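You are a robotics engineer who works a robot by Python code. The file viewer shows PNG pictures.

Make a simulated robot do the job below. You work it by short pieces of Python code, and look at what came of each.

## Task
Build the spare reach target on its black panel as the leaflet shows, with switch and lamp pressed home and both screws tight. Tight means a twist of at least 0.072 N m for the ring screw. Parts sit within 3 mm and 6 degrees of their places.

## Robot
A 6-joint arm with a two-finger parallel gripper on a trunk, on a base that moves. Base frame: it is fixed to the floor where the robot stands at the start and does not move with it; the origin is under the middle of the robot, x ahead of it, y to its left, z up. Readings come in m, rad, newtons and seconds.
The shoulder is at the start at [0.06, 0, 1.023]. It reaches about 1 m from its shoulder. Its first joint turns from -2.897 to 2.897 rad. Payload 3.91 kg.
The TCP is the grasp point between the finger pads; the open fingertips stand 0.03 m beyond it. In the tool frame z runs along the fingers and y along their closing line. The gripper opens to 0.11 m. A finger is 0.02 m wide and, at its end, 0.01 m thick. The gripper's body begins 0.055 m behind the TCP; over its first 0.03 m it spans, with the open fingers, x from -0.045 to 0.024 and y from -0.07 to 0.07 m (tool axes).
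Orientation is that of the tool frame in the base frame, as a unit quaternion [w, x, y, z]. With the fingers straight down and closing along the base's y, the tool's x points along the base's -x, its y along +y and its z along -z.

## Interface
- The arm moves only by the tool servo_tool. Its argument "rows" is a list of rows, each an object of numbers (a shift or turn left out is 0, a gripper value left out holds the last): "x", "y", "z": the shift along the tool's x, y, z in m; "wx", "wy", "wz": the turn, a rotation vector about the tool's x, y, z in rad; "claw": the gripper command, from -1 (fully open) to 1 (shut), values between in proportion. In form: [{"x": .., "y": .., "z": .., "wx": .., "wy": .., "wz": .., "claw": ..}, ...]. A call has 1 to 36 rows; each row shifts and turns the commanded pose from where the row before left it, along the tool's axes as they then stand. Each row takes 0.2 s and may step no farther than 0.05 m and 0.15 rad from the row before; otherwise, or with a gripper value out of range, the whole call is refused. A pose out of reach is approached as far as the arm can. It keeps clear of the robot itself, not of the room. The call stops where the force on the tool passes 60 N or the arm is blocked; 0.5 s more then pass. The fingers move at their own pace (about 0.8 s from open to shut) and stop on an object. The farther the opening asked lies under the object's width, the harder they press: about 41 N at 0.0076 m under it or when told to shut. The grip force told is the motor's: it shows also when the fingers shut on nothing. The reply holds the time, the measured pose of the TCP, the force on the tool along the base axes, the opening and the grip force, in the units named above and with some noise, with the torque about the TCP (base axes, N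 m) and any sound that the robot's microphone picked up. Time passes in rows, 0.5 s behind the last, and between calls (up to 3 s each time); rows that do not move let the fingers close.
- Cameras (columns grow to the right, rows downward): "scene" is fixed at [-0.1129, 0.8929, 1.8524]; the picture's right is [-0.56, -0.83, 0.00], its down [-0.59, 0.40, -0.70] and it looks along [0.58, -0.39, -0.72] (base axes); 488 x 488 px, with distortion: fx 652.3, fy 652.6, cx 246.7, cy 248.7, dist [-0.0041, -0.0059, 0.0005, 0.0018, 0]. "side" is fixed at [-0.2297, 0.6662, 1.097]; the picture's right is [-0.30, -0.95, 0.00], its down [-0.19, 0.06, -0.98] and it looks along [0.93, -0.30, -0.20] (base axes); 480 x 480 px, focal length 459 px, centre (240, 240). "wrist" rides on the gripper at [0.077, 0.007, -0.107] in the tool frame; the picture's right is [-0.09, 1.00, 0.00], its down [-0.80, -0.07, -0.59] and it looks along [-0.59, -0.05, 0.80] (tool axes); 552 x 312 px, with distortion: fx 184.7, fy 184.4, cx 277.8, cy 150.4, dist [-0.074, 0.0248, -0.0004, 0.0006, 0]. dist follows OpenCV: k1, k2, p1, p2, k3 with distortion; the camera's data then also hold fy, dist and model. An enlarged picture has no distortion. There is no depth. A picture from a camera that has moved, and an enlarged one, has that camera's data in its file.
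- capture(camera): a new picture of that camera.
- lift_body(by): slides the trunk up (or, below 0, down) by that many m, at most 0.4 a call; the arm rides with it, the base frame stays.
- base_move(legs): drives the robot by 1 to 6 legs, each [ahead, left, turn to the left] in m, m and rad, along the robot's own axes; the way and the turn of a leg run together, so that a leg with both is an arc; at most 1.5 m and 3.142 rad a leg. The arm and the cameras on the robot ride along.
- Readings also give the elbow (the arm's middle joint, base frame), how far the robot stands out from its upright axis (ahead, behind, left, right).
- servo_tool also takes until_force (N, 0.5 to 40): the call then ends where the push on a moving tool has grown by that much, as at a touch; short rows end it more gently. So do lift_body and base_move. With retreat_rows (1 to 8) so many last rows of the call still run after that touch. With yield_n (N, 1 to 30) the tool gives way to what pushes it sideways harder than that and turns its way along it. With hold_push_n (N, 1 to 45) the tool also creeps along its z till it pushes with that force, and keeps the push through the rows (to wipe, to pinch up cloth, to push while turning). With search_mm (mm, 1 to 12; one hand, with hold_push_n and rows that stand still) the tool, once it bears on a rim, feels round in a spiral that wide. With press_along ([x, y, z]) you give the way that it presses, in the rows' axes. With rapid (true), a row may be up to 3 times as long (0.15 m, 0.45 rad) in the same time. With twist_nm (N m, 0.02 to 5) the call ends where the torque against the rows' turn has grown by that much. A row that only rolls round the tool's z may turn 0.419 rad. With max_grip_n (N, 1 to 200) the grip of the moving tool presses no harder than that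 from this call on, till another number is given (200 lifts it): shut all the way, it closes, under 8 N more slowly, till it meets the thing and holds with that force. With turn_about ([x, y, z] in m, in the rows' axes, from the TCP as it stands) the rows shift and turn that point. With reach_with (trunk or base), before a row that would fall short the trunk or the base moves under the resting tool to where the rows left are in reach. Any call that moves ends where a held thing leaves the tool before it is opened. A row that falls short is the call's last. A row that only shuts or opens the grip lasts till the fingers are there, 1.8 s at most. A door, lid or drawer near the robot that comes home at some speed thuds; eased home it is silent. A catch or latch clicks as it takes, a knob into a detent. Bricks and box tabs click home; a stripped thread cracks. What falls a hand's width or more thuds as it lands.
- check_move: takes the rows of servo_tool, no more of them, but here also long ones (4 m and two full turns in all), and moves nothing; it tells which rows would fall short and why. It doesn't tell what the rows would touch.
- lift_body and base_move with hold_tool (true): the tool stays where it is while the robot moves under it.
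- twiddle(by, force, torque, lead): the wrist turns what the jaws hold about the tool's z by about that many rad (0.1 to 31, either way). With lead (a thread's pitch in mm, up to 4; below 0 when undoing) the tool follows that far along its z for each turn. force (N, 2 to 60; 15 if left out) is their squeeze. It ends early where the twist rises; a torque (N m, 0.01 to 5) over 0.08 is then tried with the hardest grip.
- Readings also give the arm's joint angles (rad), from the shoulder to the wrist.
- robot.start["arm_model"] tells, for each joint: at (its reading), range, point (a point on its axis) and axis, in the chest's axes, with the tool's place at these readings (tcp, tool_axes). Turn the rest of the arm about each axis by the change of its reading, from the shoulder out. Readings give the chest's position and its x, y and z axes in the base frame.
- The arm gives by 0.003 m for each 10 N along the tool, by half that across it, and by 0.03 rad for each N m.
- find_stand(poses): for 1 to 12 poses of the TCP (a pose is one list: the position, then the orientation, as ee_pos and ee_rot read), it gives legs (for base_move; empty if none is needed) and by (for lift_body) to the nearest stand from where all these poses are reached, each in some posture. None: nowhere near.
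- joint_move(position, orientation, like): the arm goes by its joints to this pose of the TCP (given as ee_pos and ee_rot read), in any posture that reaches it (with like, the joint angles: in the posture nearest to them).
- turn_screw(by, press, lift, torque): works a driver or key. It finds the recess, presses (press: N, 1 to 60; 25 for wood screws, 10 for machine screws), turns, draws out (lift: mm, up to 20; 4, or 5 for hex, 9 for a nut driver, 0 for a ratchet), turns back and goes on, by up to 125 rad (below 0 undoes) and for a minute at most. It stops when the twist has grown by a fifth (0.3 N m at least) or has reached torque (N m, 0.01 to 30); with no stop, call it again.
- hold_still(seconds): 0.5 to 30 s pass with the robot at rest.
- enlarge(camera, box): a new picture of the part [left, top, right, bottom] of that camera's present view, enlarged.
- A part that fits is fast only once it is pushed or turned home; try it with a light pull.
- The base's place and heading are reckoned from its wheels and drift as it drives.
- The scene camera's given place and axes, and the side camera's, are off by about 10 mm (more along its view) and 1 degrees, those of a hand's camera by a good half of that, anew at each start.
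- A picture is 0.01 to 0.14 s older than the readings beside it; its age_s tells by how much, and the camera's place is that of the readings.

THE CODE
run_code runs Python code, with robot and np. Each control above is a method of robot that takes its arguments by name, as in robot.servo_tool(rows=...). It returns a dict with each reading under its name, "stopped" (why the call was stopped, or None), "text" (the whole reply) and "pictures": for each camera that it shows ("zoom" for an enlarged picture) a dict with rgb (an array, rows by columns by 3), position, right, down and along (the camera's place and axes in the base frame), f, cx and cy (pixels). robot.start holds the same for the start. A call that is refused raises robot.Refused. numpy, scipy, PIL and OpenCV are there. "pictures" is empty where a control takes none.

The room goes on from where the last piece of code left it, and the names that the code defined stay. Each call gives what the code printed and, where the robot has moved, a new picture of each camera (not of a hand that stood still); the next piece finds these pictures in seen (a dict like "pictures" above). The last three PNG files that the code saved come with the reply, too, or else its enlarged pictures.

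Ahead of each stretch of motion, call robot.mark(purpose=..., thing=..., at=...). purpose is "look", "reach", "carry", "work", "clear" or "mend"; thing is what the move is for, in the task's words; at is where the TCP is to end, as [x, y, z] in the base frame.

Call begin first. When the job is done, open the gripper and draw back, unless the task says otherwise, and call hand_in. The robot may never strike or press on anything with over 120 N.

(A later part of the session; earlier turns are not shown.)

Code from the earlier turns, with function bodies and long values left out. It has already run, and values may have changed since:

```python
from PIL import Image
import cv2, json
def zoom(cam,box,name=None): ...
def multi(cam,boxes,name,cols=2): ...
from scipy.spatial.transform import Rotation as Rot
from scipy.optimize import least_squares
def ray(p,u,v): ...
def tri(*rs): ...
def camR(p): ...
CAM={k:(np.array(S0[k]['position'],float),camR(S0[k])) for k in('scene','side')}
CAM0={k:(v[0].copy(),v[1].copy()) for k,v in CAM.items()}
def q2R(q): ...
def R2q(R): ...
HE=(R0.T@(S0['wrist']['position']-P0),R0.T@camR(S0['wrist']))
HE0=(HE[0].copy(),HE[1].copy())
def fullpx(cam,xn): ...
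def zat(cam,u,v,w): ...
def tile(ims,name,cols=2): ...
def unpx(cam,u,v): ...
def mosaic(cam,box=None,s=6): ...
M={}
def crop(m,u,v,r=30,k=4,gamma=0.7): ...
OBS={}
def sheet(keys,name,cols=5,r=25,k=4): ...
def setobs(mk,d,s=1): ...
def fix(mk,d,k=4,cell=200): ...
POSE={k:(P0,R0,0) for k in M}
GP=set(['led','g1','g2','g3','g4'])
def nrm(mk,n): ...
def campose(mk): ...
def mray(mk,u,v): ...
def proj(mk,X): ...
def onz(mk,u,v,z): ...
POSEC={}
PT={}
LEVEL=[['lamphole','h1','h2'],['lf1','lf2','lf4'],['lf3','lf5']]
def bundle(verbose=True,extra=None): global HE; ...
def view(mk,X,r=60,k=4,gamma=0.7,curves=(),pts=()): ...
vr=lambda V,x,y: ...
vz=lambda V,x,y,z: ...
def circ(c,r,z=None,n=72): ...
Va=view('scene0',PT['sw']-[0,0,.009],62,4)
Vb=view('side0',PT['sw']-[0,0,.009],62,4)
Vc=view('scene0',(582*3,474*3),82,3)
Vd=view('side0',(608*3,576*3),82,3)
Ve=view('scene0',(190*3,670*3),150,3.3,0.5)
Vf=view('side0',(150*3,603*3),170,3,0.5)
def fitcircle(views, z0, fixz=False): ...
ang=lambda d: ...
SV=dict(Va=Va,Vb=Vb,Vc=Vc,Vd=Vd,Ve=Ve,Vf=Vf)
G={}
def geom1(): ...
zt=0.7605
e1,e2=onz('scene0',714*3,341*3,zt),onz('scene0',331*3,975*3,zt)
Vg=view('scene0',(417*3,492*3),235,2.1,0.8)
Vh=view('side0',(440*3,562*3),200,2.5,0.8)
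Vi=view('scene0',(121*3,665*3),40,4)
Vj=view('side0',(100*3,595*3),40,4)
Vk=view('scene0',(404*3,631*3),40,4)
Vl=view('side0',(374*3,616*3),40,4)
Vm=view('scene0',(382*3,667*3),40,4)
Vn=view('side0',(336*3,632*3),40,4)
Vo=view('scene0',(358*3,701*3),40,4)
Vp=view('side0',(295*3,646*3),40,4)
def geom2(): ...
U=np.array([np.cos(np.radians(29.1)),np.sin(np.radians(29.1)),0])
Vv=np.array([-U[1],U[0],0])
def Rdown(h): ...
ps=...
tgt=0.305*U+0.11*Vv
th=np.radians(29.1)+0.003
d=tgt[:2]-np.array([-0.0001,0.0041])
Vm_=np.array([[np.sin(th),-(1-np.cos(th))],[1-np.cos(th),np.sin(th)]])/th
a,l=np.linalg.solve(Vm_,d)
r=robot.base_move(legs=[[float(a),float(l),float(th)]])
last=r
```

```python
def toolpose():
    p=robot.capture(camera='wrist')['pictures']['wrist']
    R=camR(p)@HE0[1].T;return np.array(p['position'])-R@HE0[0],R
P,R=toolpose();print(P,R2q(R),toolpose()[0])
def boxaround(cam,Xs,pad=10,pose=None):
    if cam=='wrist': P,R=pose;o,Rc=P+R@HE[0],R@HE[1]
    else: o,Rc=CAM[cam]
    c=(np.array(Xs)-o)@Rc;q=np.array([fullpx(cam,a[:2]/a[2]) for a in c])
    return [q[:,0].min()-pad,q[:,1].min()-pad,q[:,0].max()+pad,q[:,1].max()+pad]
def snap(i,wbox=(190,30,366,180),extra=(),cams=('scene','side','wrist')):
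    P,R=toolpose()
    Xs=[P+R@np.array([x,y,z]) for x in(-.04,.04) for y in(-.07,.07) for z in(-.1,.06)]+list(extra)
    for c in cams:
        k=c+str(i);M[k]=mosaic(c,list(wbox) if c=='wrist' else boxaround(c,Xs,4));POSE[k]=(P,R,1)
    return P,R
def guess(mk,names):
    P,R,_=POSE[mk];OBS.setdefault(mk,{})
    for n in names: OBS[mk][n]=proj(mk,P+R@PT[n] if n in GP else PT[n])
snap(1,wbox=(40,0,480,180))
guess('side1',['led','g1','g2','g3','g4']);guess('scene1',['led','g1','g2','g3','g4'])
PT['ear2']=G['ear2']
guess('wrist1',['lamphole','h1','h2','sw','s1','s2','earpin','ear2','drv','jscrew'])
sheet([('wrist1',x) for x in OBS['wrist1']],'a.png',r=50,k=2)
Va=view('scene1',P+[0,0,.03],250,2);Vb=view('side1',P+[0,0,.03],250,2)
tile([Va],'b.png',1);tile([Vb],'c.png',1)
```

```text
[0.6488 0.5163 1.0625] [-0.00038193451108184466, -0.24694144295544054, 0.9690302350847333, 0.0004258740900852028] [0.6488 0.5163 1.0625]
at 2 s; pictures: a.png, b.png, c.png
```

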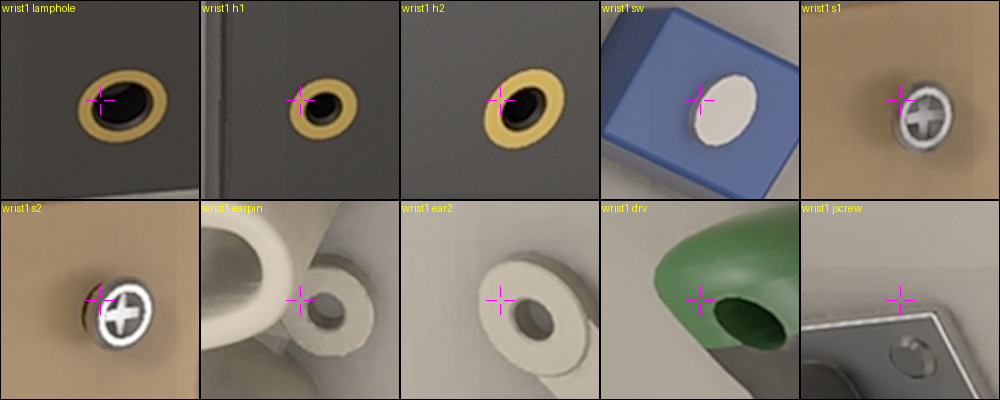

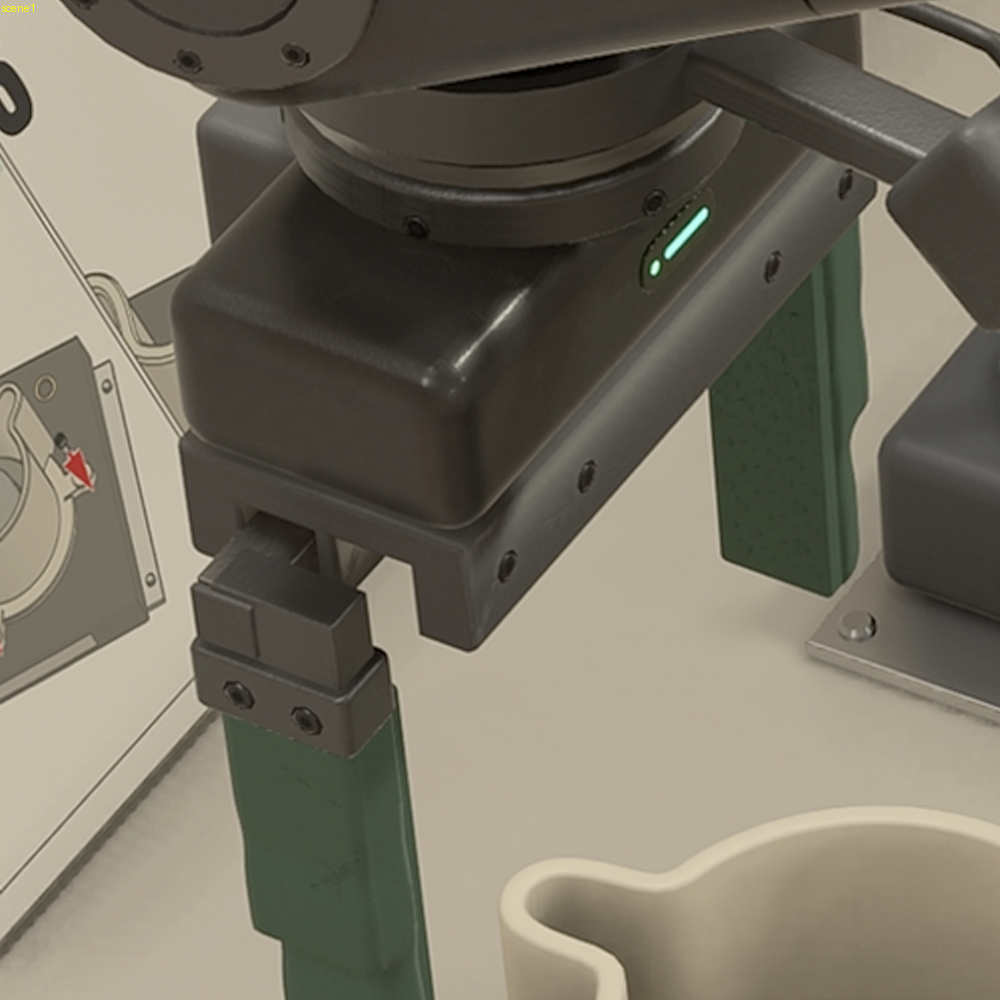

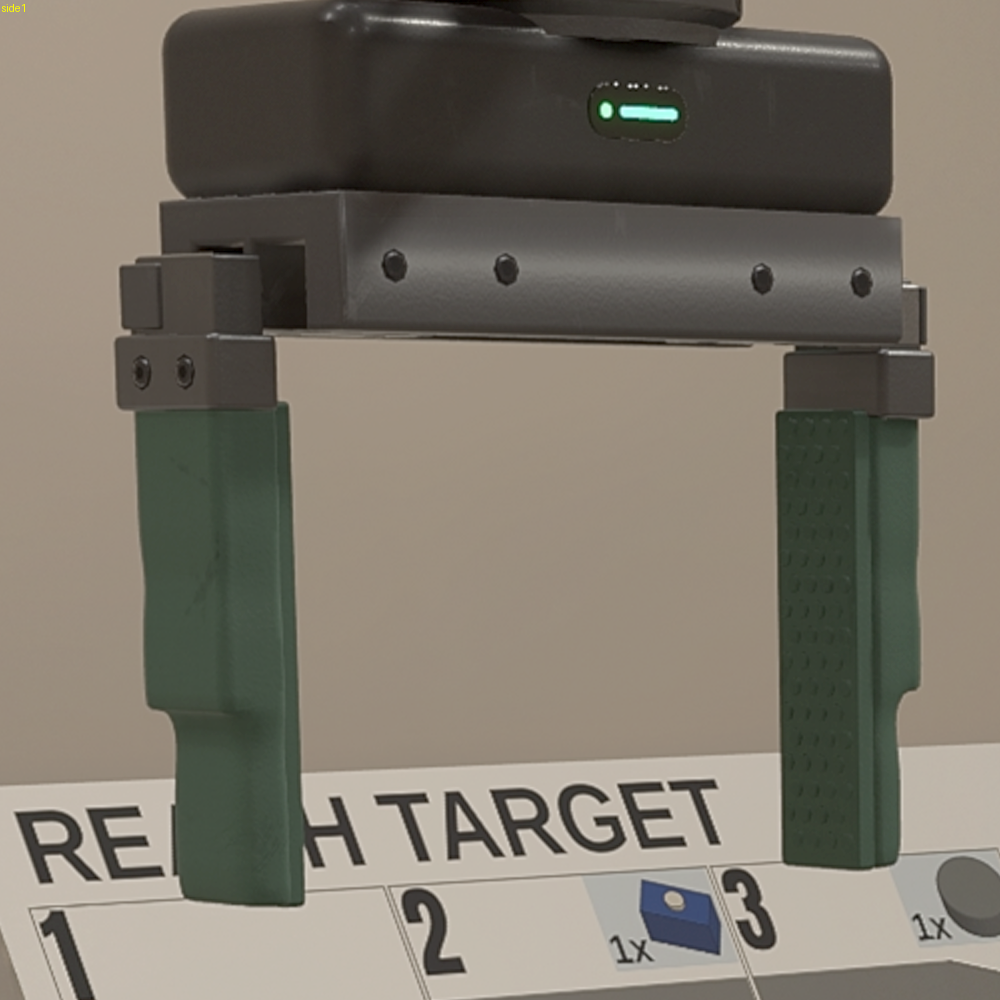

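```python
fix('wrist1',dict(lamphole=(122.5,106),h1=(323,109),h2=(524,109),sw=(726,110),s1=(926,118),s2=(123,314),earpin=(325,311),ear2=(533,320),drv=(750,323),jscrew=(936,312)),k=2)
for n,p in dict(led=(655,268),g1=(507,566),g2=(587,476),g3=(773,267),g4=(846,184)).items(): OBS['scene1'][n]=np.array(Va['px'](*p))
for n,p in dict(led=(606,110),g1=(394.5,265),g2=(506,269),g3=(762.5,278),g4=(861.5,282)).items(): OBS['side1'][n]=np.array(Vb['px'](*p))
EPOCH=1;bundle()
GP|={'fa','fb','fc','fd'}
PT.update(fa=np.array([.01,-.055,.03]),fb=np.array([-.01,-.055,.03]),fc=np.array([.01,.055,.03]),fd=np.array([-.01,.055,.03]))
ks=[]
for k,ns in dict(scene0=['fa','fb'],scene1=['fa','fb'],side0=['fa','fb','fc'],side1=['fa','fb','fc'],wrist0=['fa','fb','fc','fd']).items():
    P_,R_,_=POSEC[k]
    for n in ns: OBS[k][n]=proj(k,P_+R_@PT[n]);ks.append((k,n))
sheet(ks,'a.png',r=33.33,k=3)
```

```text
cost 12.401897389450548 n 194 102
[[-0.0033 -0.0033 -0.0068  0.0048  0.0167  0.0033]
 [-0.0047 -0.0002  0.0024 -0.0039  0.0076  0.003 ]
 [-0.0021 -0.0017 -0.0011  0.0074 -0.0088  0.0069]] [0.0028 0.0031 0.0033]
scene0  lamphole(0.0,-0.2) h1(-0.0,-0.0) h2(-0.1,-0.1) sw(0.1,0.1) earpin(-0.0,0.1) ear2(-0.2,0.1) boot(0.1,0.4) tcorner(0.3,-0.5) lf1(0.1,-0.1) lf2(0.1,-0.1) lf3(-0.4,0.5) lf4(-0.2,0.1) lf5(-0.3,0.1) drv(-0.1,-0.2) jscrew(0.3,0.8) led(-0.3,0.1) g1(-0.1,-0.2) g2(0.1,0.1) g3(0.1,0.0) g4(0.2,0.0) s1(-0.3,-0.4) pin(0.3,-0.3) s2(0.1,-0.2)
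side0  lamphole(-0.0,-0.0) h1(-0.1,-0.2) h2(-0.0,0.1) sw(-0.0,-0.0) earpin(0.6,-0.0) boot(0.2,-0.0) tcorner(-0.1,0.3) lf1(-0.2,0.1) lf2(-0.2,-0.0) lf3(0.6,-0.6) lf4(0.2,-0.1) lf5(0.3,0.2) drv(-0.0,0.1) jscrew(-0.4,-0.1) led(0.1,0.0) g1(0.0,-0.1) g2(-0.3,-0.0) g3(-0.2,-0.0) g4(0.0,0.3) s1(-0.4,0.2) pin(-0.4,0.2) s2(0.4,0.3)
wrist0  lamphole(0.0,-0.2) h1(-0.1,0.1) boot(0.1,0.4) tcorner(0.3,-0.2) led(-0.2,-0.3) g1(-0.3,0.3) g2(-0.1,-0.2) g3(-0.2,-0.5) g4(0.1,0.0)
side1  led(0.1,-0.2) g1(-0.1,-0.2) g2(0.1,-0.1) g3(-0.2,0.0) g4(-0.1,-0.1)
scene1  led(-0.0,-0.0) g1(0.2,0.3) g2(0.0,0.2) g3(-0.1,-0.2) g4(0.1,-0.2)
wrist1  lamphole(0.0,0.1) h1(0.1,-0.3) h2(-0.0,-0.1) sw(0.0,0.1) s1(-0.3,-0.5) s2(0.5,0.3) earpin(0.4,0.3) ear2(-0.2,-0.1) drv(0.0,-0.2) jscrew(-0.5,0.5)
{'0': array([ 0.    ,  0.    ,  0.    ,  0.0005, -0.0002, -0.    ]), '1': array([ 0.    ,  0.    , -0.    , -0.0007, -0.0005, -0.0003])}
boot [0.6016 0.3744 0.8184] [0.0032 0.0016 0.0044]
drv [0.8661 0.1084 0.7926] [0.0044 0.0026 0.0046]
ear2 [0.7341 0.3302 0.7674] [0.0037 0.0018 0.0048]
earpin [0.7616 0.4639 0.768 ] [0.0037 0.0018 0.0046]
g1 [ 0.0288  0.0459 -0.0645] [0.0036 0.0003 0.0034]
g2 [ 0.0288  0.0251 -0.0645] [0.0036 0.0002 0.0034]
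g3 [ 0.0288 -0.0251 -0.0645] [0.0036 0.0002 0.0034]
g4 [ 0.0288 -0.0458 -0.0645] [0.0036 0.0003 0.0034]
h1 [0.7165 0.6487 0.7875] [0.0035 0.0023 0.0045]
h2 [0.599  0.6992 0.7875] [0.0032 0.0025 0.0045]
jscrew [0.8326 0.2856 0.7651] [0.0041 0.0019 0.0047]
lamphole [0.777  0.7005 0.7875] [0.0037 0.0026 0.0045]
led [ 0.0302  0.0065 -0.0884] [0.0036 0.0002 0.0034]
lf1 [1.0536 0.5791 1.0254] [0.005  0.0024 0.0038]
lf2 [1.2548 0.2127 1.0254] [0.0063 0.0027 0.0038]
lf3 [0.9214 0.5068 0.7663] [0.0044 0.002  0.0047]
lf4 [1.0471 0.6332 1.0254] [0.005  0.0026 0.0038]
lf5 [0.918  0.5574 0.7664] [0.0044 0.0022 0.0047]
pin [0.7179 0.7654 0.8005] [0.0035 0.0029 0.0045]
s1 [0.5813 0.5498 0.7882] [0.0031 0.0019 0.0045]
s2 [0.5589 0.5897 0.788 ] [0.0031 0.002  0.0045]
sw [0.5077 0.6754 0.7795] [0.003  0.0024 0.0045]
tcorner [ 0.8001 -0.0746  0.7603] [0.0043 0.0035 0.0047]
at 2 s; pictures: a.png
```

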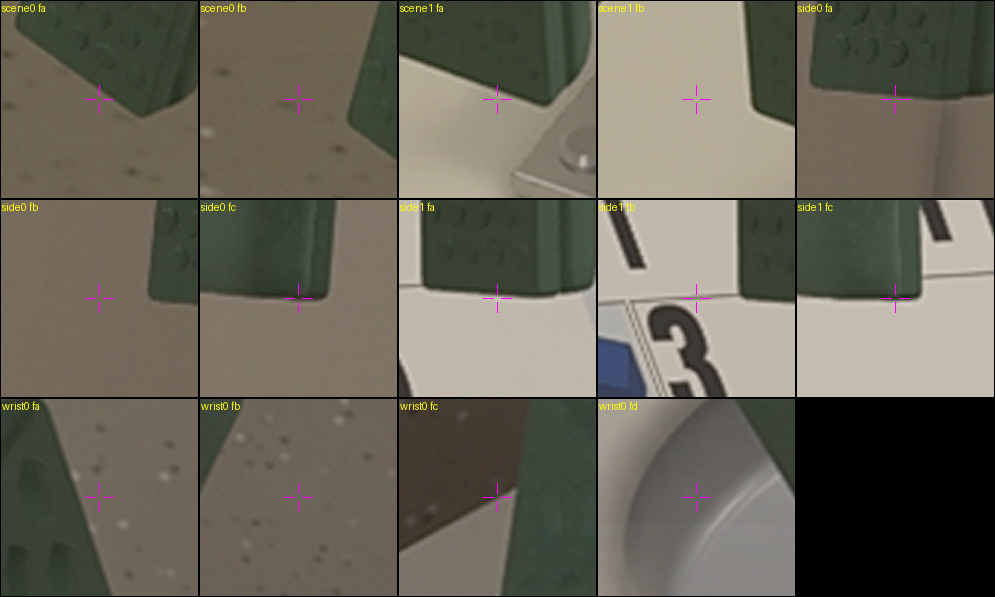

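```python
c=199
def fx(k,d): 
    for n,(x,y) in d.items(): OBS[k][n]=OBS[k][n]+(np.array([x%c,y%c])-100)/3
fx('scene0',dict(fa=(138,117),fb=(346,122)));fx('scene1',dict(fa=(541,108),fb=(752,110)))
fx('side0',dict(fa=(940,100),fb=(147,299),fc=(329,299)));fx('side1',dict(fa=(537,297),fb=(740,299),fc=(922,299)))
for n in('fa','fb','fc','fd'): OBS['wrist0'].pop(n)
def ex(X): return [(X['fa'][0]+X['fb'][0])/.0003,(X['fa'][0]-X['fc'][0])/.0003,(X['fa'][1]+X['fc'][1])/.0005]+[(X[n][2]-.03)/.0005 for n in('fa','fb','fc')]
bundle(True,ex)
P_,R_,_=POSEC['wrist0']
Va=view('wrist0',P_+R_@[0,-.06,.02],166,3,pts=[P_+R_@np.array([x,-.055,.03]) for x in(-.01,.01)]);Vb=view('wrist0',P_+R_@[0,.06,.02],166,3,pts=[P_+R_@np.array([x,.055,.03]) for x in(-.01,.01)])
P_,R_,_=POSEC['side1']
cur=lambda s:[[P_+R_@np.array([.01,s*y,z]) for y,z in((.055,-.04),(.055,.03),(.065,.03),(.065,0),(.07,0),(.07,-.04))]]
Vc=view('side1',P_+R_@[0,-.06,0],125,4,curves=cur(-1));Vd=view('side1',P_+R_@[0,.06,0],125,4,curves=cur(1))
tile([Va,Vb,Vc,Vd],'a.png')
```

```text
cost 17.76062743022901 n 220 111
[[-0.0014  0.0001 -0.0039  0.005   0.0169  0.0037]
 [-0.0032  0.0027  0.0021 -0.0038  0.0074  0.0035]
 [-0.0073 -0.0017 -0.0012  0.0069 -0.0087  0.0067]] [0.0018 0.0037 0.0037]
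scene0  lamphole(0.0,-0.2) h1(-0.0,-0.0) h2(-0.1,-0.1) sw(0.1,0.1) earpin(-0.0,0.0) ear2(-0.2,0.1) boot(-0.0,0.4) tcorner(0.2,-0.6) lf1(0.1,-0.1) lf2(0.2,-0.1) lf3(-0.4,0.5) lf4(-0.2,0.1) lf5(-0.3,0.1) drv(-0.2,-0.1) jscrew(0.3,0.8) led(-0.4,0.0) g1(-0.2,-0.2) g2(0.0,0.1) g3(-0.0,-0.1) g4(0.1,-0.1) s1(-0.3,-0.4) pin(0.3,-0.3) s2(0.0,-0.2) fa(0.6,0.2) fb(-0.1,0.0)
side0  lamphole(0.0,0.0) h1(-0.1,-0.1) h2(0.0,0.1) sw(-0.0,-0.1) earpin(0.6,-0.0) boot(0.3,-0.0) tcorner(0.0,0.3) lf1(-0.1,0.1) lf2(-0.2,-0.0) lf3(0.6,-0.6) lf4(0.2,-0.1) lf5(0.3,0.2) drv(-0.0,0.1) jscrew(-0.3,-0.1) led(0.2,-0.0) g1(0.2,-0.1) g2(-0.1,-0.1) g3(-0.1,-0.1) g4(0.2,0.2) s1(-0.3,0.2) pin(-0.4,0.2) s2(0.5,0.3) fa(-0.7,-0.1) fb(0.3,0.2) fc(-0.4,0.1)
wrist0  lamphole(0.0,-0.2) h1(-0.1,0.1) boot(0.1,0.4) tcorner(0.4,-0.2) led(-0.0,-0.4) g1(-0.6,0.2) g2(-0.1,-0.2) g3(-0.2,-0.4) g4(0.1,0.2)
side1  led(0.2,-0.2) g1(-0.0,-0.1) g2(0.2,-0.1) g3(-0.1,0.0) g4(0.0,-0.1) fa(-0.9,0.2) fb(-0.2,-0.2) fc(0.1,-0.1)
scene1  led(-0.1,0.0) g1(0.1,0.4) g2(-0.1,0.3) g3(-0.2,-0.1) g4(-0.0,-0.1) fa(1.0,-0.3) fb(-0.0,-0.1)
wrist1  lamphole(0.1,0.1) h1(0.2,-0.3) h2(-0.0,-0.1) sw(-0.0,0.0) s1(-0.3,-0.5) s2(0.5,0.3) earpin(0.5,0.3) ear2(-0.2,-0.1) drv(-0.1,-0.1) jscrew(-0.5,0.5)
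{'0': array([ 0.    ,  0.    , -0.    ,  0.0003, -0.0001, -0.    ]), '1': array([ 0.    , -0.    ,  0.    , -0.0009, -0.0005, -0.0001])}
boot [0.6062 0.3765 0.8173] [0.0006 0.0009 0.0012]
drv [0.8716 0.1099 0.7914] [0.0016 0.0023 0.0015]
ear2 [0.7391 0.3323 0.7662] [0.001  0.0012 0.0019]
earpin [0.7667 0.4665 0.7668] [0.001  0.0006 0.0015]
fa [ 0.0095 -0.0561  0.03  ] [0.0002 0.0004 0.0003]
fb [-0.0095 -0.0562  0.03  ] [0.0002 0.0004 0.0003]
fc [0.0096 0.0557 0.03  ] [0.0003 0.0004 0.0003]
g1 [ 0.0235  0.046  -0.0645] [0.0003 0.0003 0.0006]
g2 [ 0.0235  0.0252 -0.0645] [0.0003 0.0002 0.0006]
g3 [ 0.0235 -0.0252 -0.0645] [0.0003 0.0002 0.0006]
g4 [ 0.0235 -0.046  -0.0645] [0.0003 0.0003 0.0006]
h1 [0.7213 0.6519 0.7863] [0.0009 0.0008 0.0014]
h2 [0.6034 0.7025 0.7864] [0.0008 0.0011 0.0014]
jscrew [0.8379 0.2877 0.7639] [0.0014 0.0014 0.0016]
lamphole [0.782  0.7039 0.7863] [0.0011 0.0011 0.0014]
led [ 0.0248  0.0065 -0.0885] [0.0004 0.0002 0.0007]
lf1 [1.0596 0.5822 1.0251] [0.0024 0.0011 0.0009]
lf2 [1.2614 0.2147 1.0251] [0.0036 0.0023 0.0009]
lf3 [0.9269 0.5096 0.7651] [0.0018 0.0009 0.0016]
lf4 [1.0531 0.6365 1.0251] [0.0024 0.0012 0.0008]
lf5 [0.9235 0.5604 0.7652] [0.0018 0.0009 0.0016]
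pin [0.7227 0.769  0.7994] [0.0011 0.0014 0.0014]
s1 [0.5857 0.5526 0.787 ] [0.0007 0.0005 0.0014]
s2 [0.5633 0.5927 0.7868] [0.0008 0.0006 0.0014]
sw [0.5119 0.6786 0.7784] [0.001  0.001  0.0015]
tcorner [ 0.8055 -0.0739  0.759 ] [0.0017 0.0032 0.0016]
at 2 s; pictures: a.png
```

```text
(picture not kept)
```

```python
for n,V,p in(('fa',Va,(584,184)),('fb',Va,(707,550)),('fc',Vb,(359,194))): OBS['wrist0'][n]=np.array(V['px'](*p))
bundle(False,ex);geom1()
from scipy.spatial.transform import Slerp
claw=lambda w:float(np.clip(1-2*w/0.11,-1,1))
def torows(P,R,poses,ws=None):
    rows=[]
    for i,(p,r) in enumerate(poses):
        d=R.T@(p-P);w=Rot.from_matrix(R.T@r).as_rotvec()
        row=dict(zip(('x','y','z','wx','wy','wz'),map(float,np.r_[d,w])))
        if ws is not None and ws[i] is not None: row['claw']=claw(ws[i])
        rows.append(row);P,R=p,r
    return rows
def plan(P,R,pts,R1,v=.04,w=.12,rot=(0,1),blend=.03,nmin=2):
    Q=[np.array(P,float)]+[np.array(p,float) for p in pts];C=[Q[0]]
    for a,b,c in zip(Q,Q[1:],Q[2:]):
        r=min(blend,np.linalg.norm(b-a)/2,np.linalg.norm(c-b)/2);s=b+(a-b)/np.linalg.norm(a-b)*r;e=b+(c-b)/np.linalg.norm(c-b)*r
        C+=[(1-t)**2*s+2*t*(1-t)*b+t*t*e for t in np.linspace(0,1,9)]
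    C=np.array(C+[Q[-1]]);S=np.r_[0,np.cumsum(np.linalg.norm(np.diff(C,axis=0),axis=1)+1e-12)]
    rv=Rot.from_matrix(R1@R.T).as_rotvec()
    for n in range(nmin,37):
        sp=np.minimum(1,np.minimum(np.arange(n)+1,n-np.arange(n))/3.);s=np.cumsum(sp)/sp.sum()
        f=np.clip((s-rot[0])/(rot[1]-rot[0]),0,1)
        if np.diff(np.r_[0,s]).max()*S[-1]<=v and np.diff(np.r_[0,f]).max()*np.linalg.norm(rv)<=w: break
    return [(np.array([np.interp(a*S[-1],S,C[:,j]) for j in range(3)]),Rot.from_rotvec(rv*b).as_matrix()@R) for a,b in zip(s,f)]
def state(r=None):
    P,R=toolpose()
    if r: print('\n'.join(l for l in r['text'].split('\n') if not l.startswith(('elbow','stands','chest axes','robot x'))))
    print('POSE',P,'heading %.2f'%(ang(R[:,0])%360),'z axis',R[:,2]);return P,R
def go(pts,h,open_=None,open_at=0,start=None,pl={},**kw):
    global last,CMD
    P,R=start or toolpose();R1=Rdown(h) if np.isscalar(h) else h
    ps=plan(P,R,pts,R1,**pl)
    ws=None if open_ is None else [open_ if i>=open_at else None for i in range(len(ps))]
    last=robot.servo_tool(rows=torows(P,R,ps,ws),**kw);CMD=ps[-1]
    P,R=state(last);print('rows',len(ps),'err mm',(P-CMD[0])*1e3,'deg',np.degrees(Rot.from_matrix(R@R1.T).as_rotvec()));return P,R
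L=lambda a:[float(x) for x in a]
ZT=0.7605
gp=np.r_[PT['sw'][:2],ZT+.0085+.03]
robot.mark(purpose='reach',thing='switch',at=L(gp))
go([gp+[0,0,.09],gp+[0,0,.025]],275.2,open_=.034,pl=dict(rot=(0,.95)))
```

```text
cost 20.857939741987376 n 226 111
[[-0.0015 -0.0001 -0.004   0.005   0.0168  0.0042]
 [-0.0032  0.0023  0.0021 -0.0038  0.0074  0.004 ]
 [-0.0076 -0.0017 -0.0012  0.007  -0.0088  0.0061]] [0.002  0.0037 0.0037]
sw corner (array([0.5183, 0.6931, 0.7761]), [0.0, 0.0])
sw corner (array([0.5208, 0.6654, 0.7759]), [0.0, 0.0])
sw corner (array([0.5058, 0.6642, 0.7755]), [0.0001, 0.0001])
sw corner (array([0.503 , 0.6916, 0.776 ]), [0.0001, 0.0001])
sw corner (array([0.5034, 0.6917, 0.7605]), [0.0, 0.0])
sw corner (array([0.5055, 0.6643, 0.7604]), [0.0, 0.0])
switch L 0.027809134876547487 0.02755549301485383 W 0.015399993471732107 0.015064637972905977 H 0.015473853898242629 0.015094040674916487 ang -84.8234308734952 -84.11561220203536 -85.47278817992483 centre [0.512  0.6786 0.7759] [0.512  0.6786 0.7782]
well (array([0.6784, 0.7146, 0.8031]), np.float64(0.029695527699095815), np.float64(0.000668654299061832))
pocket 0.786206499170039 [0.6782 0.715  0.7862] 0.019302497971892384 0.03133645523224512 -60.34465205116975 28.853993916415643
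pocket 0.787206499170039 [0.6774 0.7152 0.7872] 0.01928432636540076 0.03130695471194212 -60.344652051169895 28.85399391641602
pocket 0.788206499170039 [0.6767 0.7153 0.7882] 0.019266154758909373 0.03127745419163918 -60.34465205116987 28.853993916415618
pocket depth [(0.004, array([-0.0016,  0.0006, -0.004 ])), (0.005, array([-0.0009,  0.0004, -0.005 ])), (0.006, array([-0.0001,  0.0002, -0.006 ]))]
button (array([0.6986, 0.2196, 0.781 ]), np.float64(0.027511527603075726), np.float64(0.0017650243204702064)) bottom (array([0.6989, 0.2192, 0.7605]), np.float64(0.02800018999132869), np.float64(0.0007501112031438988))
boss [(65, np.float64(0.043)), (27, np.float64(0.0433)), (-5, np.float64(0.0431)), (-34, np.float64(0.043)), (-70, np.float64(0.0426)), (-116, np.float64(0.0425)), (-150, np.float64(0.0421)), (176, np.float64(0.0429)), (146, np.float64(0.0428)), (104, np.float64(0.0425))]
t: 6.0
ee_pos: [0.5092, 0.6781, 0.8231]
ee_rot: [-0.001, 0.737, -0.676, 0.003]
ft_force: [0.2, 0.3, -0.3]
ft_torque: [0.0, 0.03, 0.01]
opening: 0.0342
grasp_force: 0.1
joint angles: [-0.689, 0.845, 0.0, 1.642, -0.007, 0.653, -0.464]
joints allow a turn about the tool's z of: [3.491, -2.443]
trunk travel left (down, up): [-0.438, 0.102]
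chest position: [0.2214, 0.2384, 1.0234]
POSE [0.5085 0.6784 0.8245] heading 275.21 z axis [ 0.0035  0.0003 -1.    ]
rows 13 err mm [-3.4697 -0.2586  0.5179] deg [ 0.0143 -0.1989  0.0095]
at 6 s; pictures: scene, wrist, side
```

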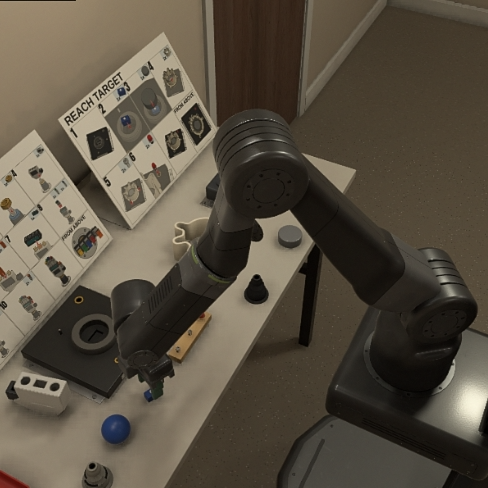

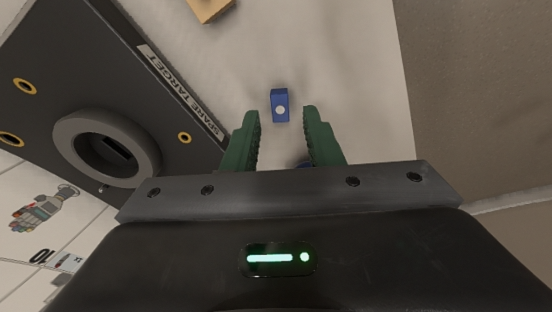

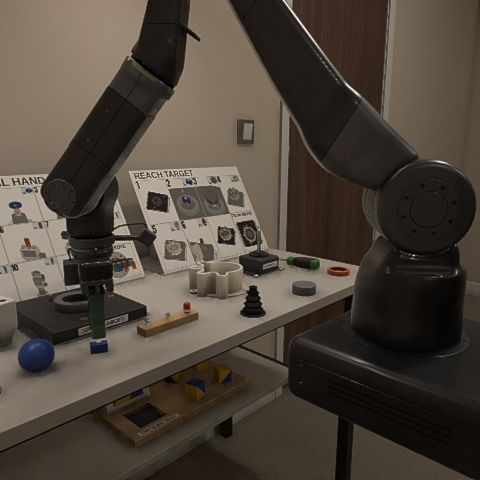

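```python
state()
P,R=snap(2,wbox=(0,0,366,200))
guess('wrist2',['lamphole','h1','h2','sw'])
sheet([('wrist2',x) for x in OBS['wrist2']],'a.png',r=100,k=2,cols=2)
Va=view('scene2',P+[0,0,-.02],125,4);Vb=view('side2',P+[0,0,.0],250,2)
tile([Va],'b.png',1);tile([Vb],'c.png',1)
```

```text
POSE [0.5085 0.6784 0.8245] heading 275.21 z axis [ 0.0035  0.0003 -1.    ]
at 6 s; pictures: a.png, b.png, c.png
```

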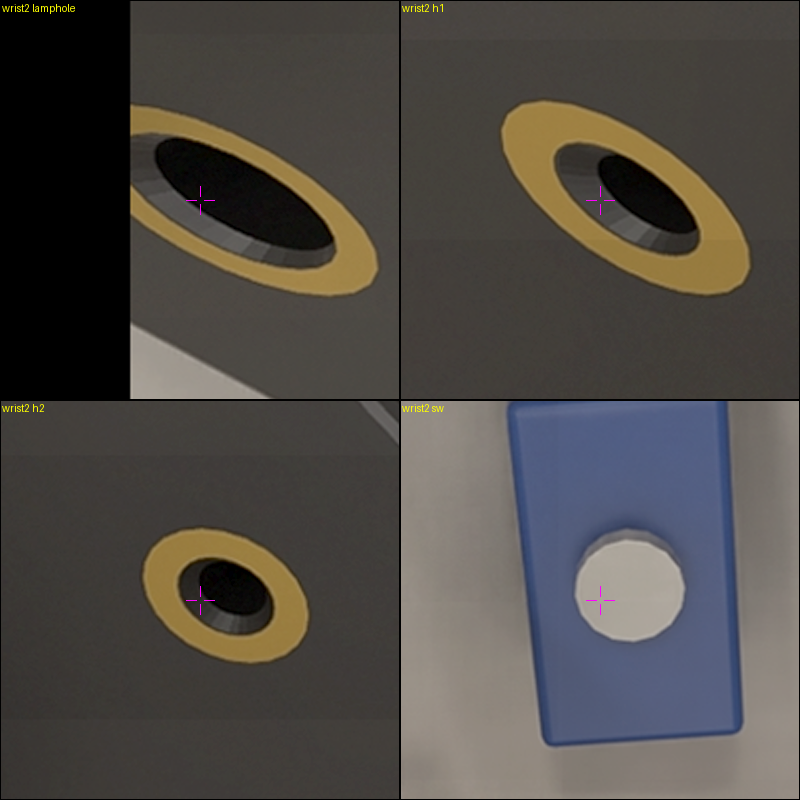

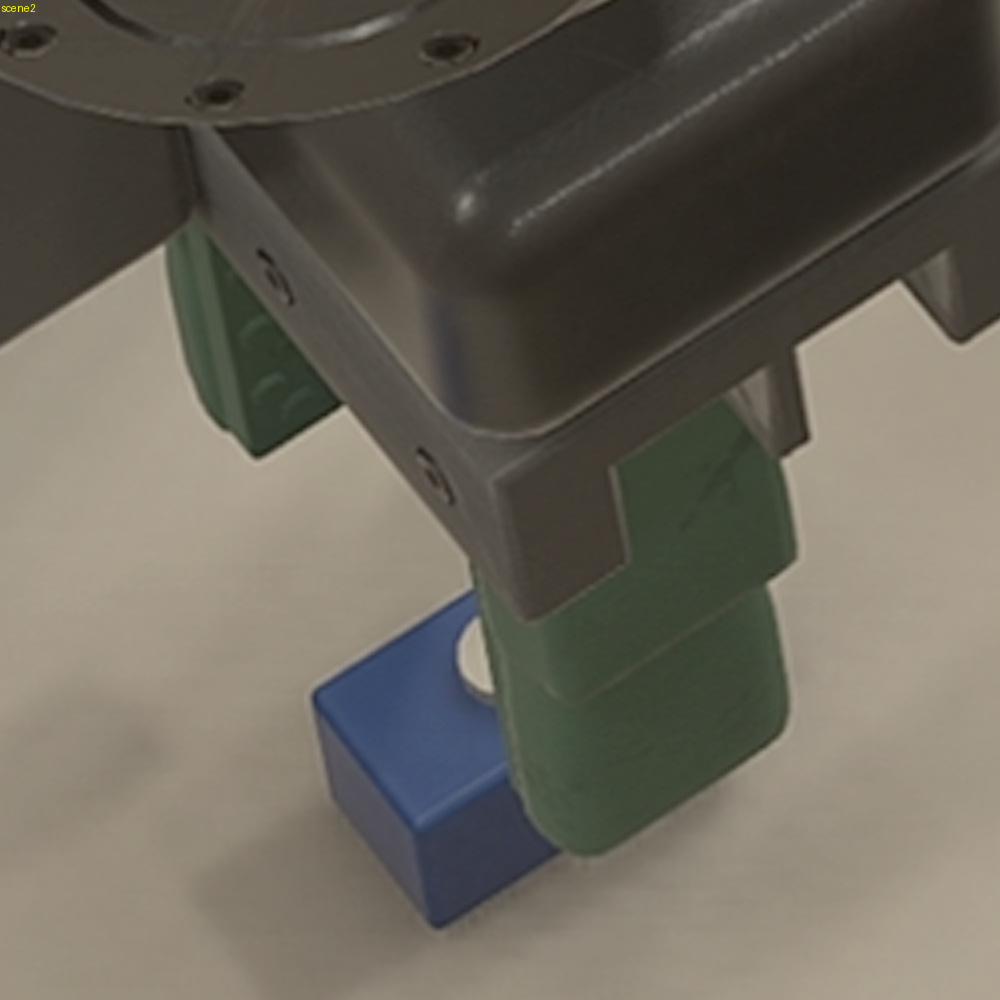

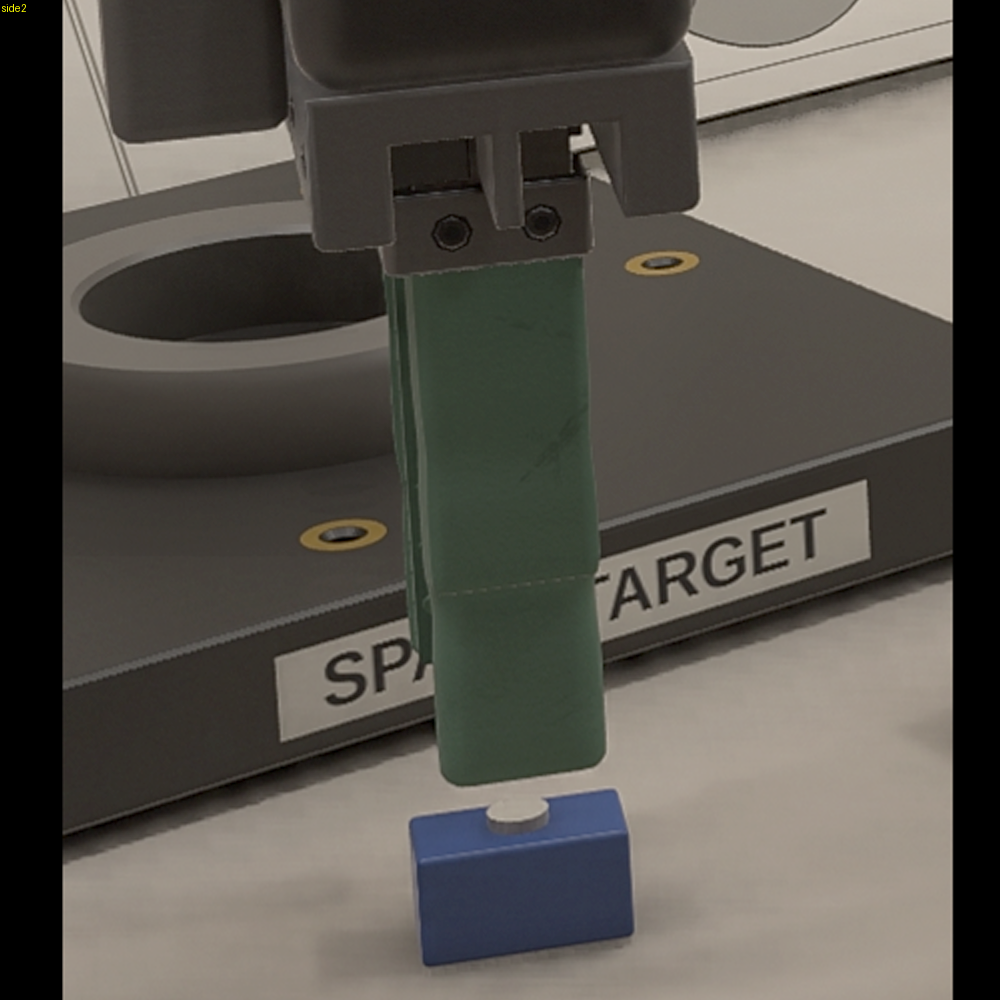

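```python
def ortho(mk,c,half=.015,res=.0001):
    n=int(2*half/res);g=(np.arange(n)-n/2)*res
    X=np.stack([c[0]+g[None,:]+0*g[:,None],c[1]-g[:,None]+0*g[None,:],np.full((n,n),c[2])],-1)
    uv=proj(mk,X).astype(np.float32)
    return cv2.remap(M[mk]['rgb'],uv[...,0],uv[...,1],cv2.INTER_LINEAR),lambda x,y:np.array([c[0]+(x-n/2)*res,c[1]-(y-n/2)*res,c[2]])
def brass(mk,n):
    im,T=ortho(mk,PT[n],.018);a=im.astype(float);s=a[...,0]-a[...,2]
    th=(np.percentile(s,98)+np.percentile(s,30))/2
    cs,_=cv2.findContours((s>th).astype(np.uint8),cv2.RETR_EXTERNAL,cv2.CHAIN_APPROX_NONE);cn=max(cs,key=cv2.contourArea)
    (x,y),(w,h),_=cv2.fitEllipse(cn);X=T(x,y);print(mk,n,'size %.1f %.1f'%(w/10,h/10),'off mm',(X-PT[n])*1e3)
    OBS.setdefault(mk,{})[n]=proj(mk,X)
for n in('h1','h2'): brass('wrist2',n)
OBS['wrist2'].pop('lamphole');fix('wrist2',dict(sw=(629.5,590)),k=2,cell=400)
Vw=view('wrist2',G['well']-[0,0,.012],330,1.5,.5);tile([Vw],'a.png',1)
Vw1=view('wrist1',G['well']-[0,0,.017],400,1.25,.6);tile([Vw1],'b.png',1)
im=Image.fromarray(M['wrist2']['rgb']);print(im.size);im.resize((im.width//2,im.height//2),Image.LANCZOS).save('c.png')
```

```text
wrist2 h1 size 12.3 12.3 off mm [-1.8312 -0.0172  0.    ]
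wrist2 h2 size 12.3 12.3 off mm [-2.1469 -0.3129  0.    ]
(2278, 1257)
at 6 s; pictures: a.png, b.png, c.png
```

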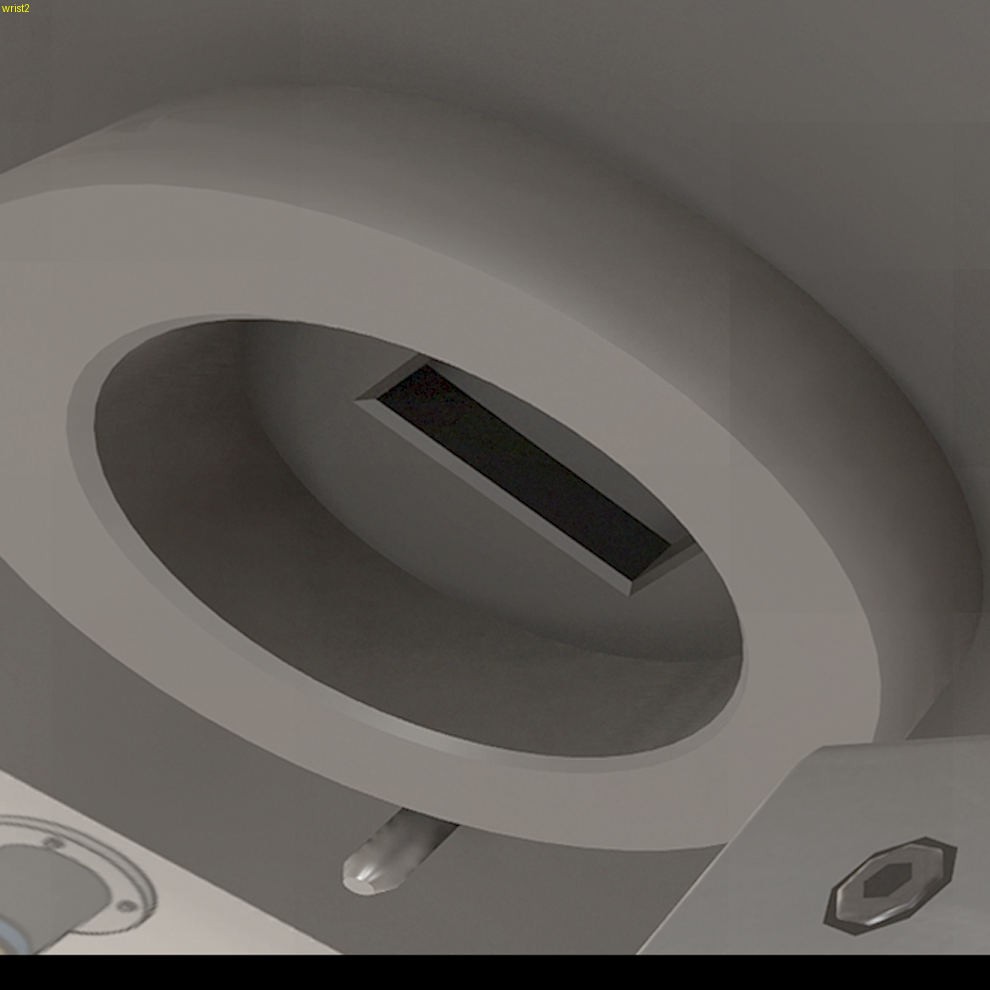

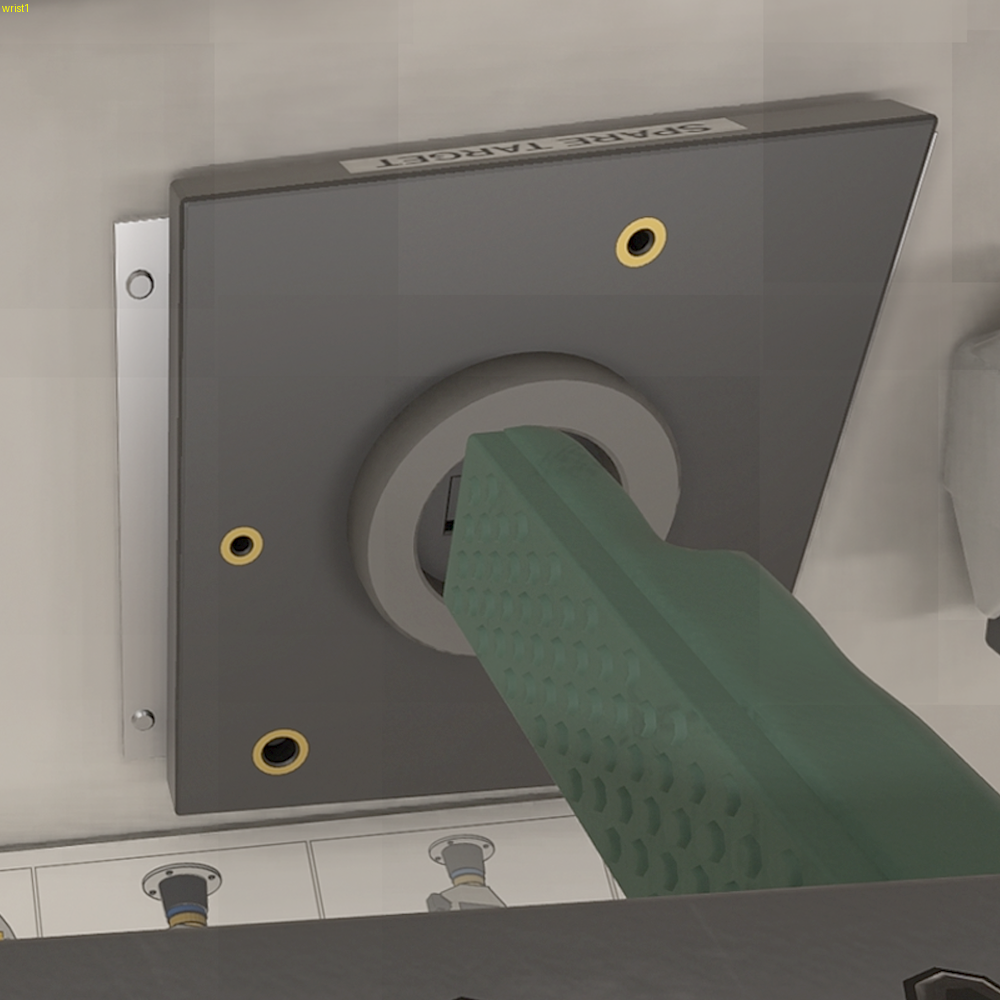

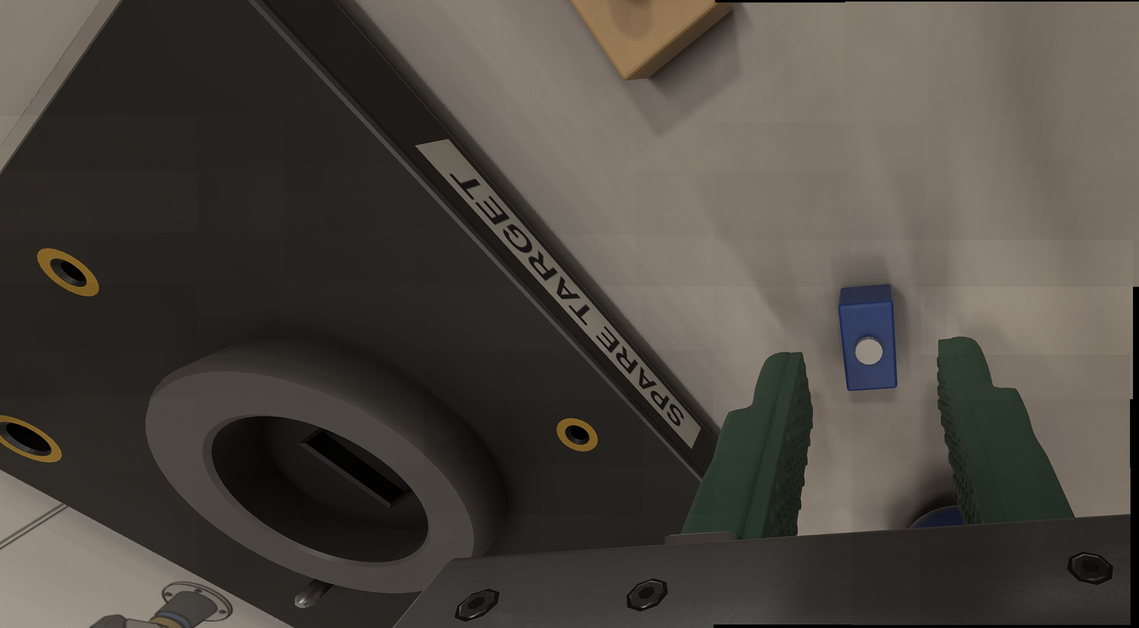

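```python
OBS['wrist2']['pin']=np.array(Vw['px'](358,886));OBS['wrist2']['k0']=np.array(Vw['px'](353,402));OBS['wrist2']['k2']=np.array(Vw['px'](629,597))
for n,p in dict(k0=(532,389),k1=(689,461),k2=(347,618)).items(): OBS['scene0'][n]=np.array(SV['Ve']['px'](*p))
OBS['wrist2']['lab1']=np.array([415*2+.5,145.5*2+.5]);OBS['wrist2']['lab2']=np.array([694*2+.5,447*2+.5])
OBS['wrist1']['lab1']=np.array(Vw1['px'](347,173.5));OBS['wrist1']['lab2']=np.array(Vw1['px'](749,128))
OBS['side2']={'lab1':np.array(Vb['px'](866,480)),'lab2':np.array(Vb['px'](274,658))}
for k in('scene0','side0','wrist1'):
    for n in('h1','h2'): brass(k,n)
for k in('scene0','wrist1'): brass(k,'lamphole')
SIGP=[.001]*3+[.003]*3
def bundle(verbose=True,extra=ex):
    global HE
    names=sorted({n for k in OBS for n in OBS[k] if sum(n in OBS[j] for j in OBS)>=2})
    for n in names:
        if n not in PT:
            rs=[]
            for k in OBS:
                if n in OBS[k]:
                    o,d=mray(k,*OBS[k][n])
                    if n in GP: P,R,_=POSE[k];o,d=R.T@(o-P),R.T@d
                    rs.append((o,d))
            PT[n]=tri(*rs)[0]
    idx=lambda k:k.replace('scene','').replace('side','').replace('wrist','')
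    ids=sorted({idx(k) for k in OBS})
    def unpack(x):
        C={c:(CAM0[c][0]+x[6*i:6*i+3],Rot.from_rotvec(x[6*i+3:6*i+6]).as_matrix()@CAM0[c][1]) for i,c in enumerate(('scene','side'))}
        H=(HE0[0]+x[12:15],Rot.from_rotvec(x[15:18]).as_matrix()@HE0[1])
        dr=x[18:21];pe=x[21:21+6*len(ids)].reshape(-1,6);X=dict(zip(names,x[21+6*len(ids):].reshape(-1,3)))
        PS={}
        for k in POSE:
            if idx(k) not in ids: continue
            P,R,e=POSE[k];q=pe[ids.index(idx(k))];P=P+q[:3];R=Rot.from_rotvec(q[3:]).as_matrix()@R
            if e!=EPOCH:
                D=Rot.from_rotvec([0,0,dr[2]]).as_matrix();P=D@P+[dr[0],dr[1],0];R=D@R
            PS[k]=(P,R,e)
        return C,H,dr,pe,X,PS
    def res(x,show=False):
        C,H,dr,pe,X,PS=unpack(x);r=[]
        for k in OBS:
            P,R,_=PS[k];c=M[k]['cam'];o,Rc=C[c] if c!='wrist' else (P+R@H[0],R@H[1]);s=''
            for n in OBS[k]:
                if n not in X: continue
                W=P+R@X[n] if n in GP else X[n];q=Rc.T@(W-o)
                e=(q[:2]/q[2]-nrm(k,n))*M[k]['f'];sg=np.hypot(0.6,0.00012*M[k]['f']/q[2]);r+=list(e/sg)
                if np.abs(e).max()>.6: s+=' %s(%.1f,%.1f)'%(n,*e)
            if show: print(k,s)
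        r+=list(x[:18]/np.array(([.008]*3+[.012]*3)*2+[.004]*3+[.008]*3));r+=list(dr/[.02,.02,.03]);r+=list((pe/SIGP).ravel())
        for g in LEVEL: r+=[(X[n][2]-X[g[0]][2])/.0002 for n in g[1:]]
        g=[X['g%d'%i] for i in(1,2,3,4)]
        r+=[(g[0][1]+g[3][1])/.0002,(g[1][1]+g[2][1])/.0002]+[(a[j]-g[0][j])/.0001 for a in g[1:] for j in(0,2)]
        if extra: r+=extra(X)
        return np.array(r)
    x0=np.r_[np.zeros(21+6*len(ids)),np.ravel([PT[n] for n in names])]
    s=least_squares(res,x0,x_scale=.001)
    C,HE,dr,pe,X,PS=unpack(s.x);CAM.update(C);PT.update(X);POSEC.update(PS)
    print('cost',s.cost,'n',len(s.fun),len(s.x));print(s.x[:18].reshape(3,6),dr)
    res(s.x,True)
    for i,q in zip(ids,pe): print('pose corr',i,q*1e3)
    if verbose: print({n:X[n] for n in names if n in('h1','h2','pin','lamphole','sw','k0','k1','k2','k3','s1','s2','earpin','ear2')})
bundle();geom1();print(POSEC['wrist2'])
```

```text
scene0 h1 size 12.3 12.4 off mm [0.0213 0.0303 0.    ]
scene0 h2 size 12.3 12.3 off mm [ 0.0096 -0.0532  0.    ]
side0 h1 size 12.5 13.2 off mm [-0.0011 -0.0068  0.    ]
side0 h2 size 12.4 12.8 off mm [ 0.1192 -0.0132  0.    ]
wrist1 h1 size 12.3 12.4 off mm [ 0.0856 -0.0428  0.    ]
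wrist1 h2 size 12.3 12.4 off mm [ 0.0046 -0.1073  0.    ]
scene0 lamphole size 18.1 18.1 off mm [-0.0066  0.0224  0.    ]
wrist1 lamphole size 18.1 18.2 off mm [ 0.0011 -0.1687  0.    ]
cost 34.82110784248543 n 260 129
[[-0.0061 -0.001  -0.0024  0.0052  0.0157  0.0059]
 [-0.007   0.0008  0.0014 -0.0037  0.0063  0.0058]
 [-0.0071 -0.0018 -0.0015  0.0062 -0.01    0.0055]] [0.0016 0.0012 0.0047]
scene0  tcorner(0.2,-0.7) jscrew(0.2,0.9) fa(0.9,0.6) k2(-0.1,-0.7)
side0  lf3(0.6,-0.6)
wrist0  led(0.3,-0.7) g3(0.1,-1.0) fa(0.2,1.5) fb(-0.6,0.0)
side1  fa(-0.7,0.1)
scene1  fa(1.5,0.3)
wrist1  jscrew(-0.7,0.5) lab1(1.3,0.8) lab2(-0.2,-1.4)
wrist2  h2(1.0,-0.8) lab1(-0.1,-1.0) lab2(-1.5,1.6)
side2  lab2(0.4,1.0)
pose corr 0 [ 0.0041  0.0031 -0.2217 -0.3651 -0.1103  0.0346]
pose corr 1 [-0.8617 -0.3358  0.0628 -1.8725 -0.7503  1.1368]
pose corr 2 [ 1.0622  0.3359  0.1753  0.4319  3.2053 -0.4242]
{'ear2': array([0.7394, 0.3318, 0.7654]), 'earpin': array([0.7667, 0.4664, 0.7661]), 'h1': array([0.7208, 0.6522, 0.7857]), 'h2': array([0.6025, 0.7027, 0.7858]), 'k0': array([0.6937, 0.7063, 0.7858]), 'k2': array([0.6781, 0.7336, 0.7859]), 'lamphole': array([0.7816, 0.7046, 0.7858]), 'pin': array([0.7219, 0.7697, 0.7988]), 's1': array([0.585 , 0.5523, 0.7862]), 's2': array([0.5624, 0.5925, 0.786 ]), 'sw': array([0.5106, 0.6786, 0.7775])}
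sw corner (array([0.5171, 0.6931, 0.7753]), [0.0, 0.0])
sw corner (array([0.5196, 0.6653, 0.7751]), [0.0, 0.0])
sw corner (array([0.5046, 0.6641, 0.7747]), [0.0001, 0.0001])
sw corner (array([0.5017, 0.6915, 0.7751]), [0.0001, 0.0001])
sw corner (array([0.5021, 0.6917, 0.7596]), [0.0, 0.0])
sw corner (array([0.5043, 0.6642, 0.7596]), [0.0001, 0.0001])
switch L 0.027888146712475845 0.027633759037447365 W 0.01544280557336099 0.015106479861909139 H 0.015519294036579367 0.015139018875166221 ang -84.72862132261916 -84.0202029314443 -85.37831022359553 centre [0.5107 0.6785 0.7751] [0.5106 0.6786 0.7775]
well (array([0.6775, 0.7149, 0.8026]), np.float64(0.02980907333306786), np.float64(0.0006539851888641389))
pocket 0.7857240707999492 [0.6773 0.7153 0.7857] 0.019366783265426547 0.03142699649401869 -60.23462728892935 28.919673621983172
pocket 0.7867240707999492 [0.6765 0.7155 0.7867] 0.01934858563829761 0.03139746671841559 -60.234627288929154 28.919673621983193
pocket 0.7877240707999492 [0.6758 0.7156 0.7877] 0.01933038801116857 0.031367936942812376 -60.23462728892929 28.91967362198337
pocket depth [(0.004, array([-0.0016,  0.0006, -0.004 ])), (0.005, array([-0.0009,  0.0004, -0.005 ])), (0.006, array([-0.0001,  0.0002, -0.006 ]))]
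button (array([0.6986, 0.2185, 0.7803]), np.float64(0.027614463977002044), np.float64(0.001836969282128502)) bottom (array([0.6989, 0.2181, 0.7598]), np.float64(0.02806666931283396), np.float64(0.0007318591579193179))
boss [(65, np.float64(0.0431)), (27, np.float64(0.0435)), (-5, np.float64(0.0432)), (-34, np.float64(0.0431)), (-70, np.float64(0.0428)), (-116, np.float64(0.0426)), (-150, np.float64(0.0422)), (176, np.float64(0.043)), (146, np.float64(0.043)), (104, np.float64(0.0426))]
(array([0.5096, 0.6787, 0.8247]), array([[ 0.0904, -0.9959,  0.0003],
       [-0.9959, -0.0904,  0.0007],
       [-0.0007, -0.0003, -1.    ]]), 1)
at 6 s; pictures: none, as the robot has not moved
```

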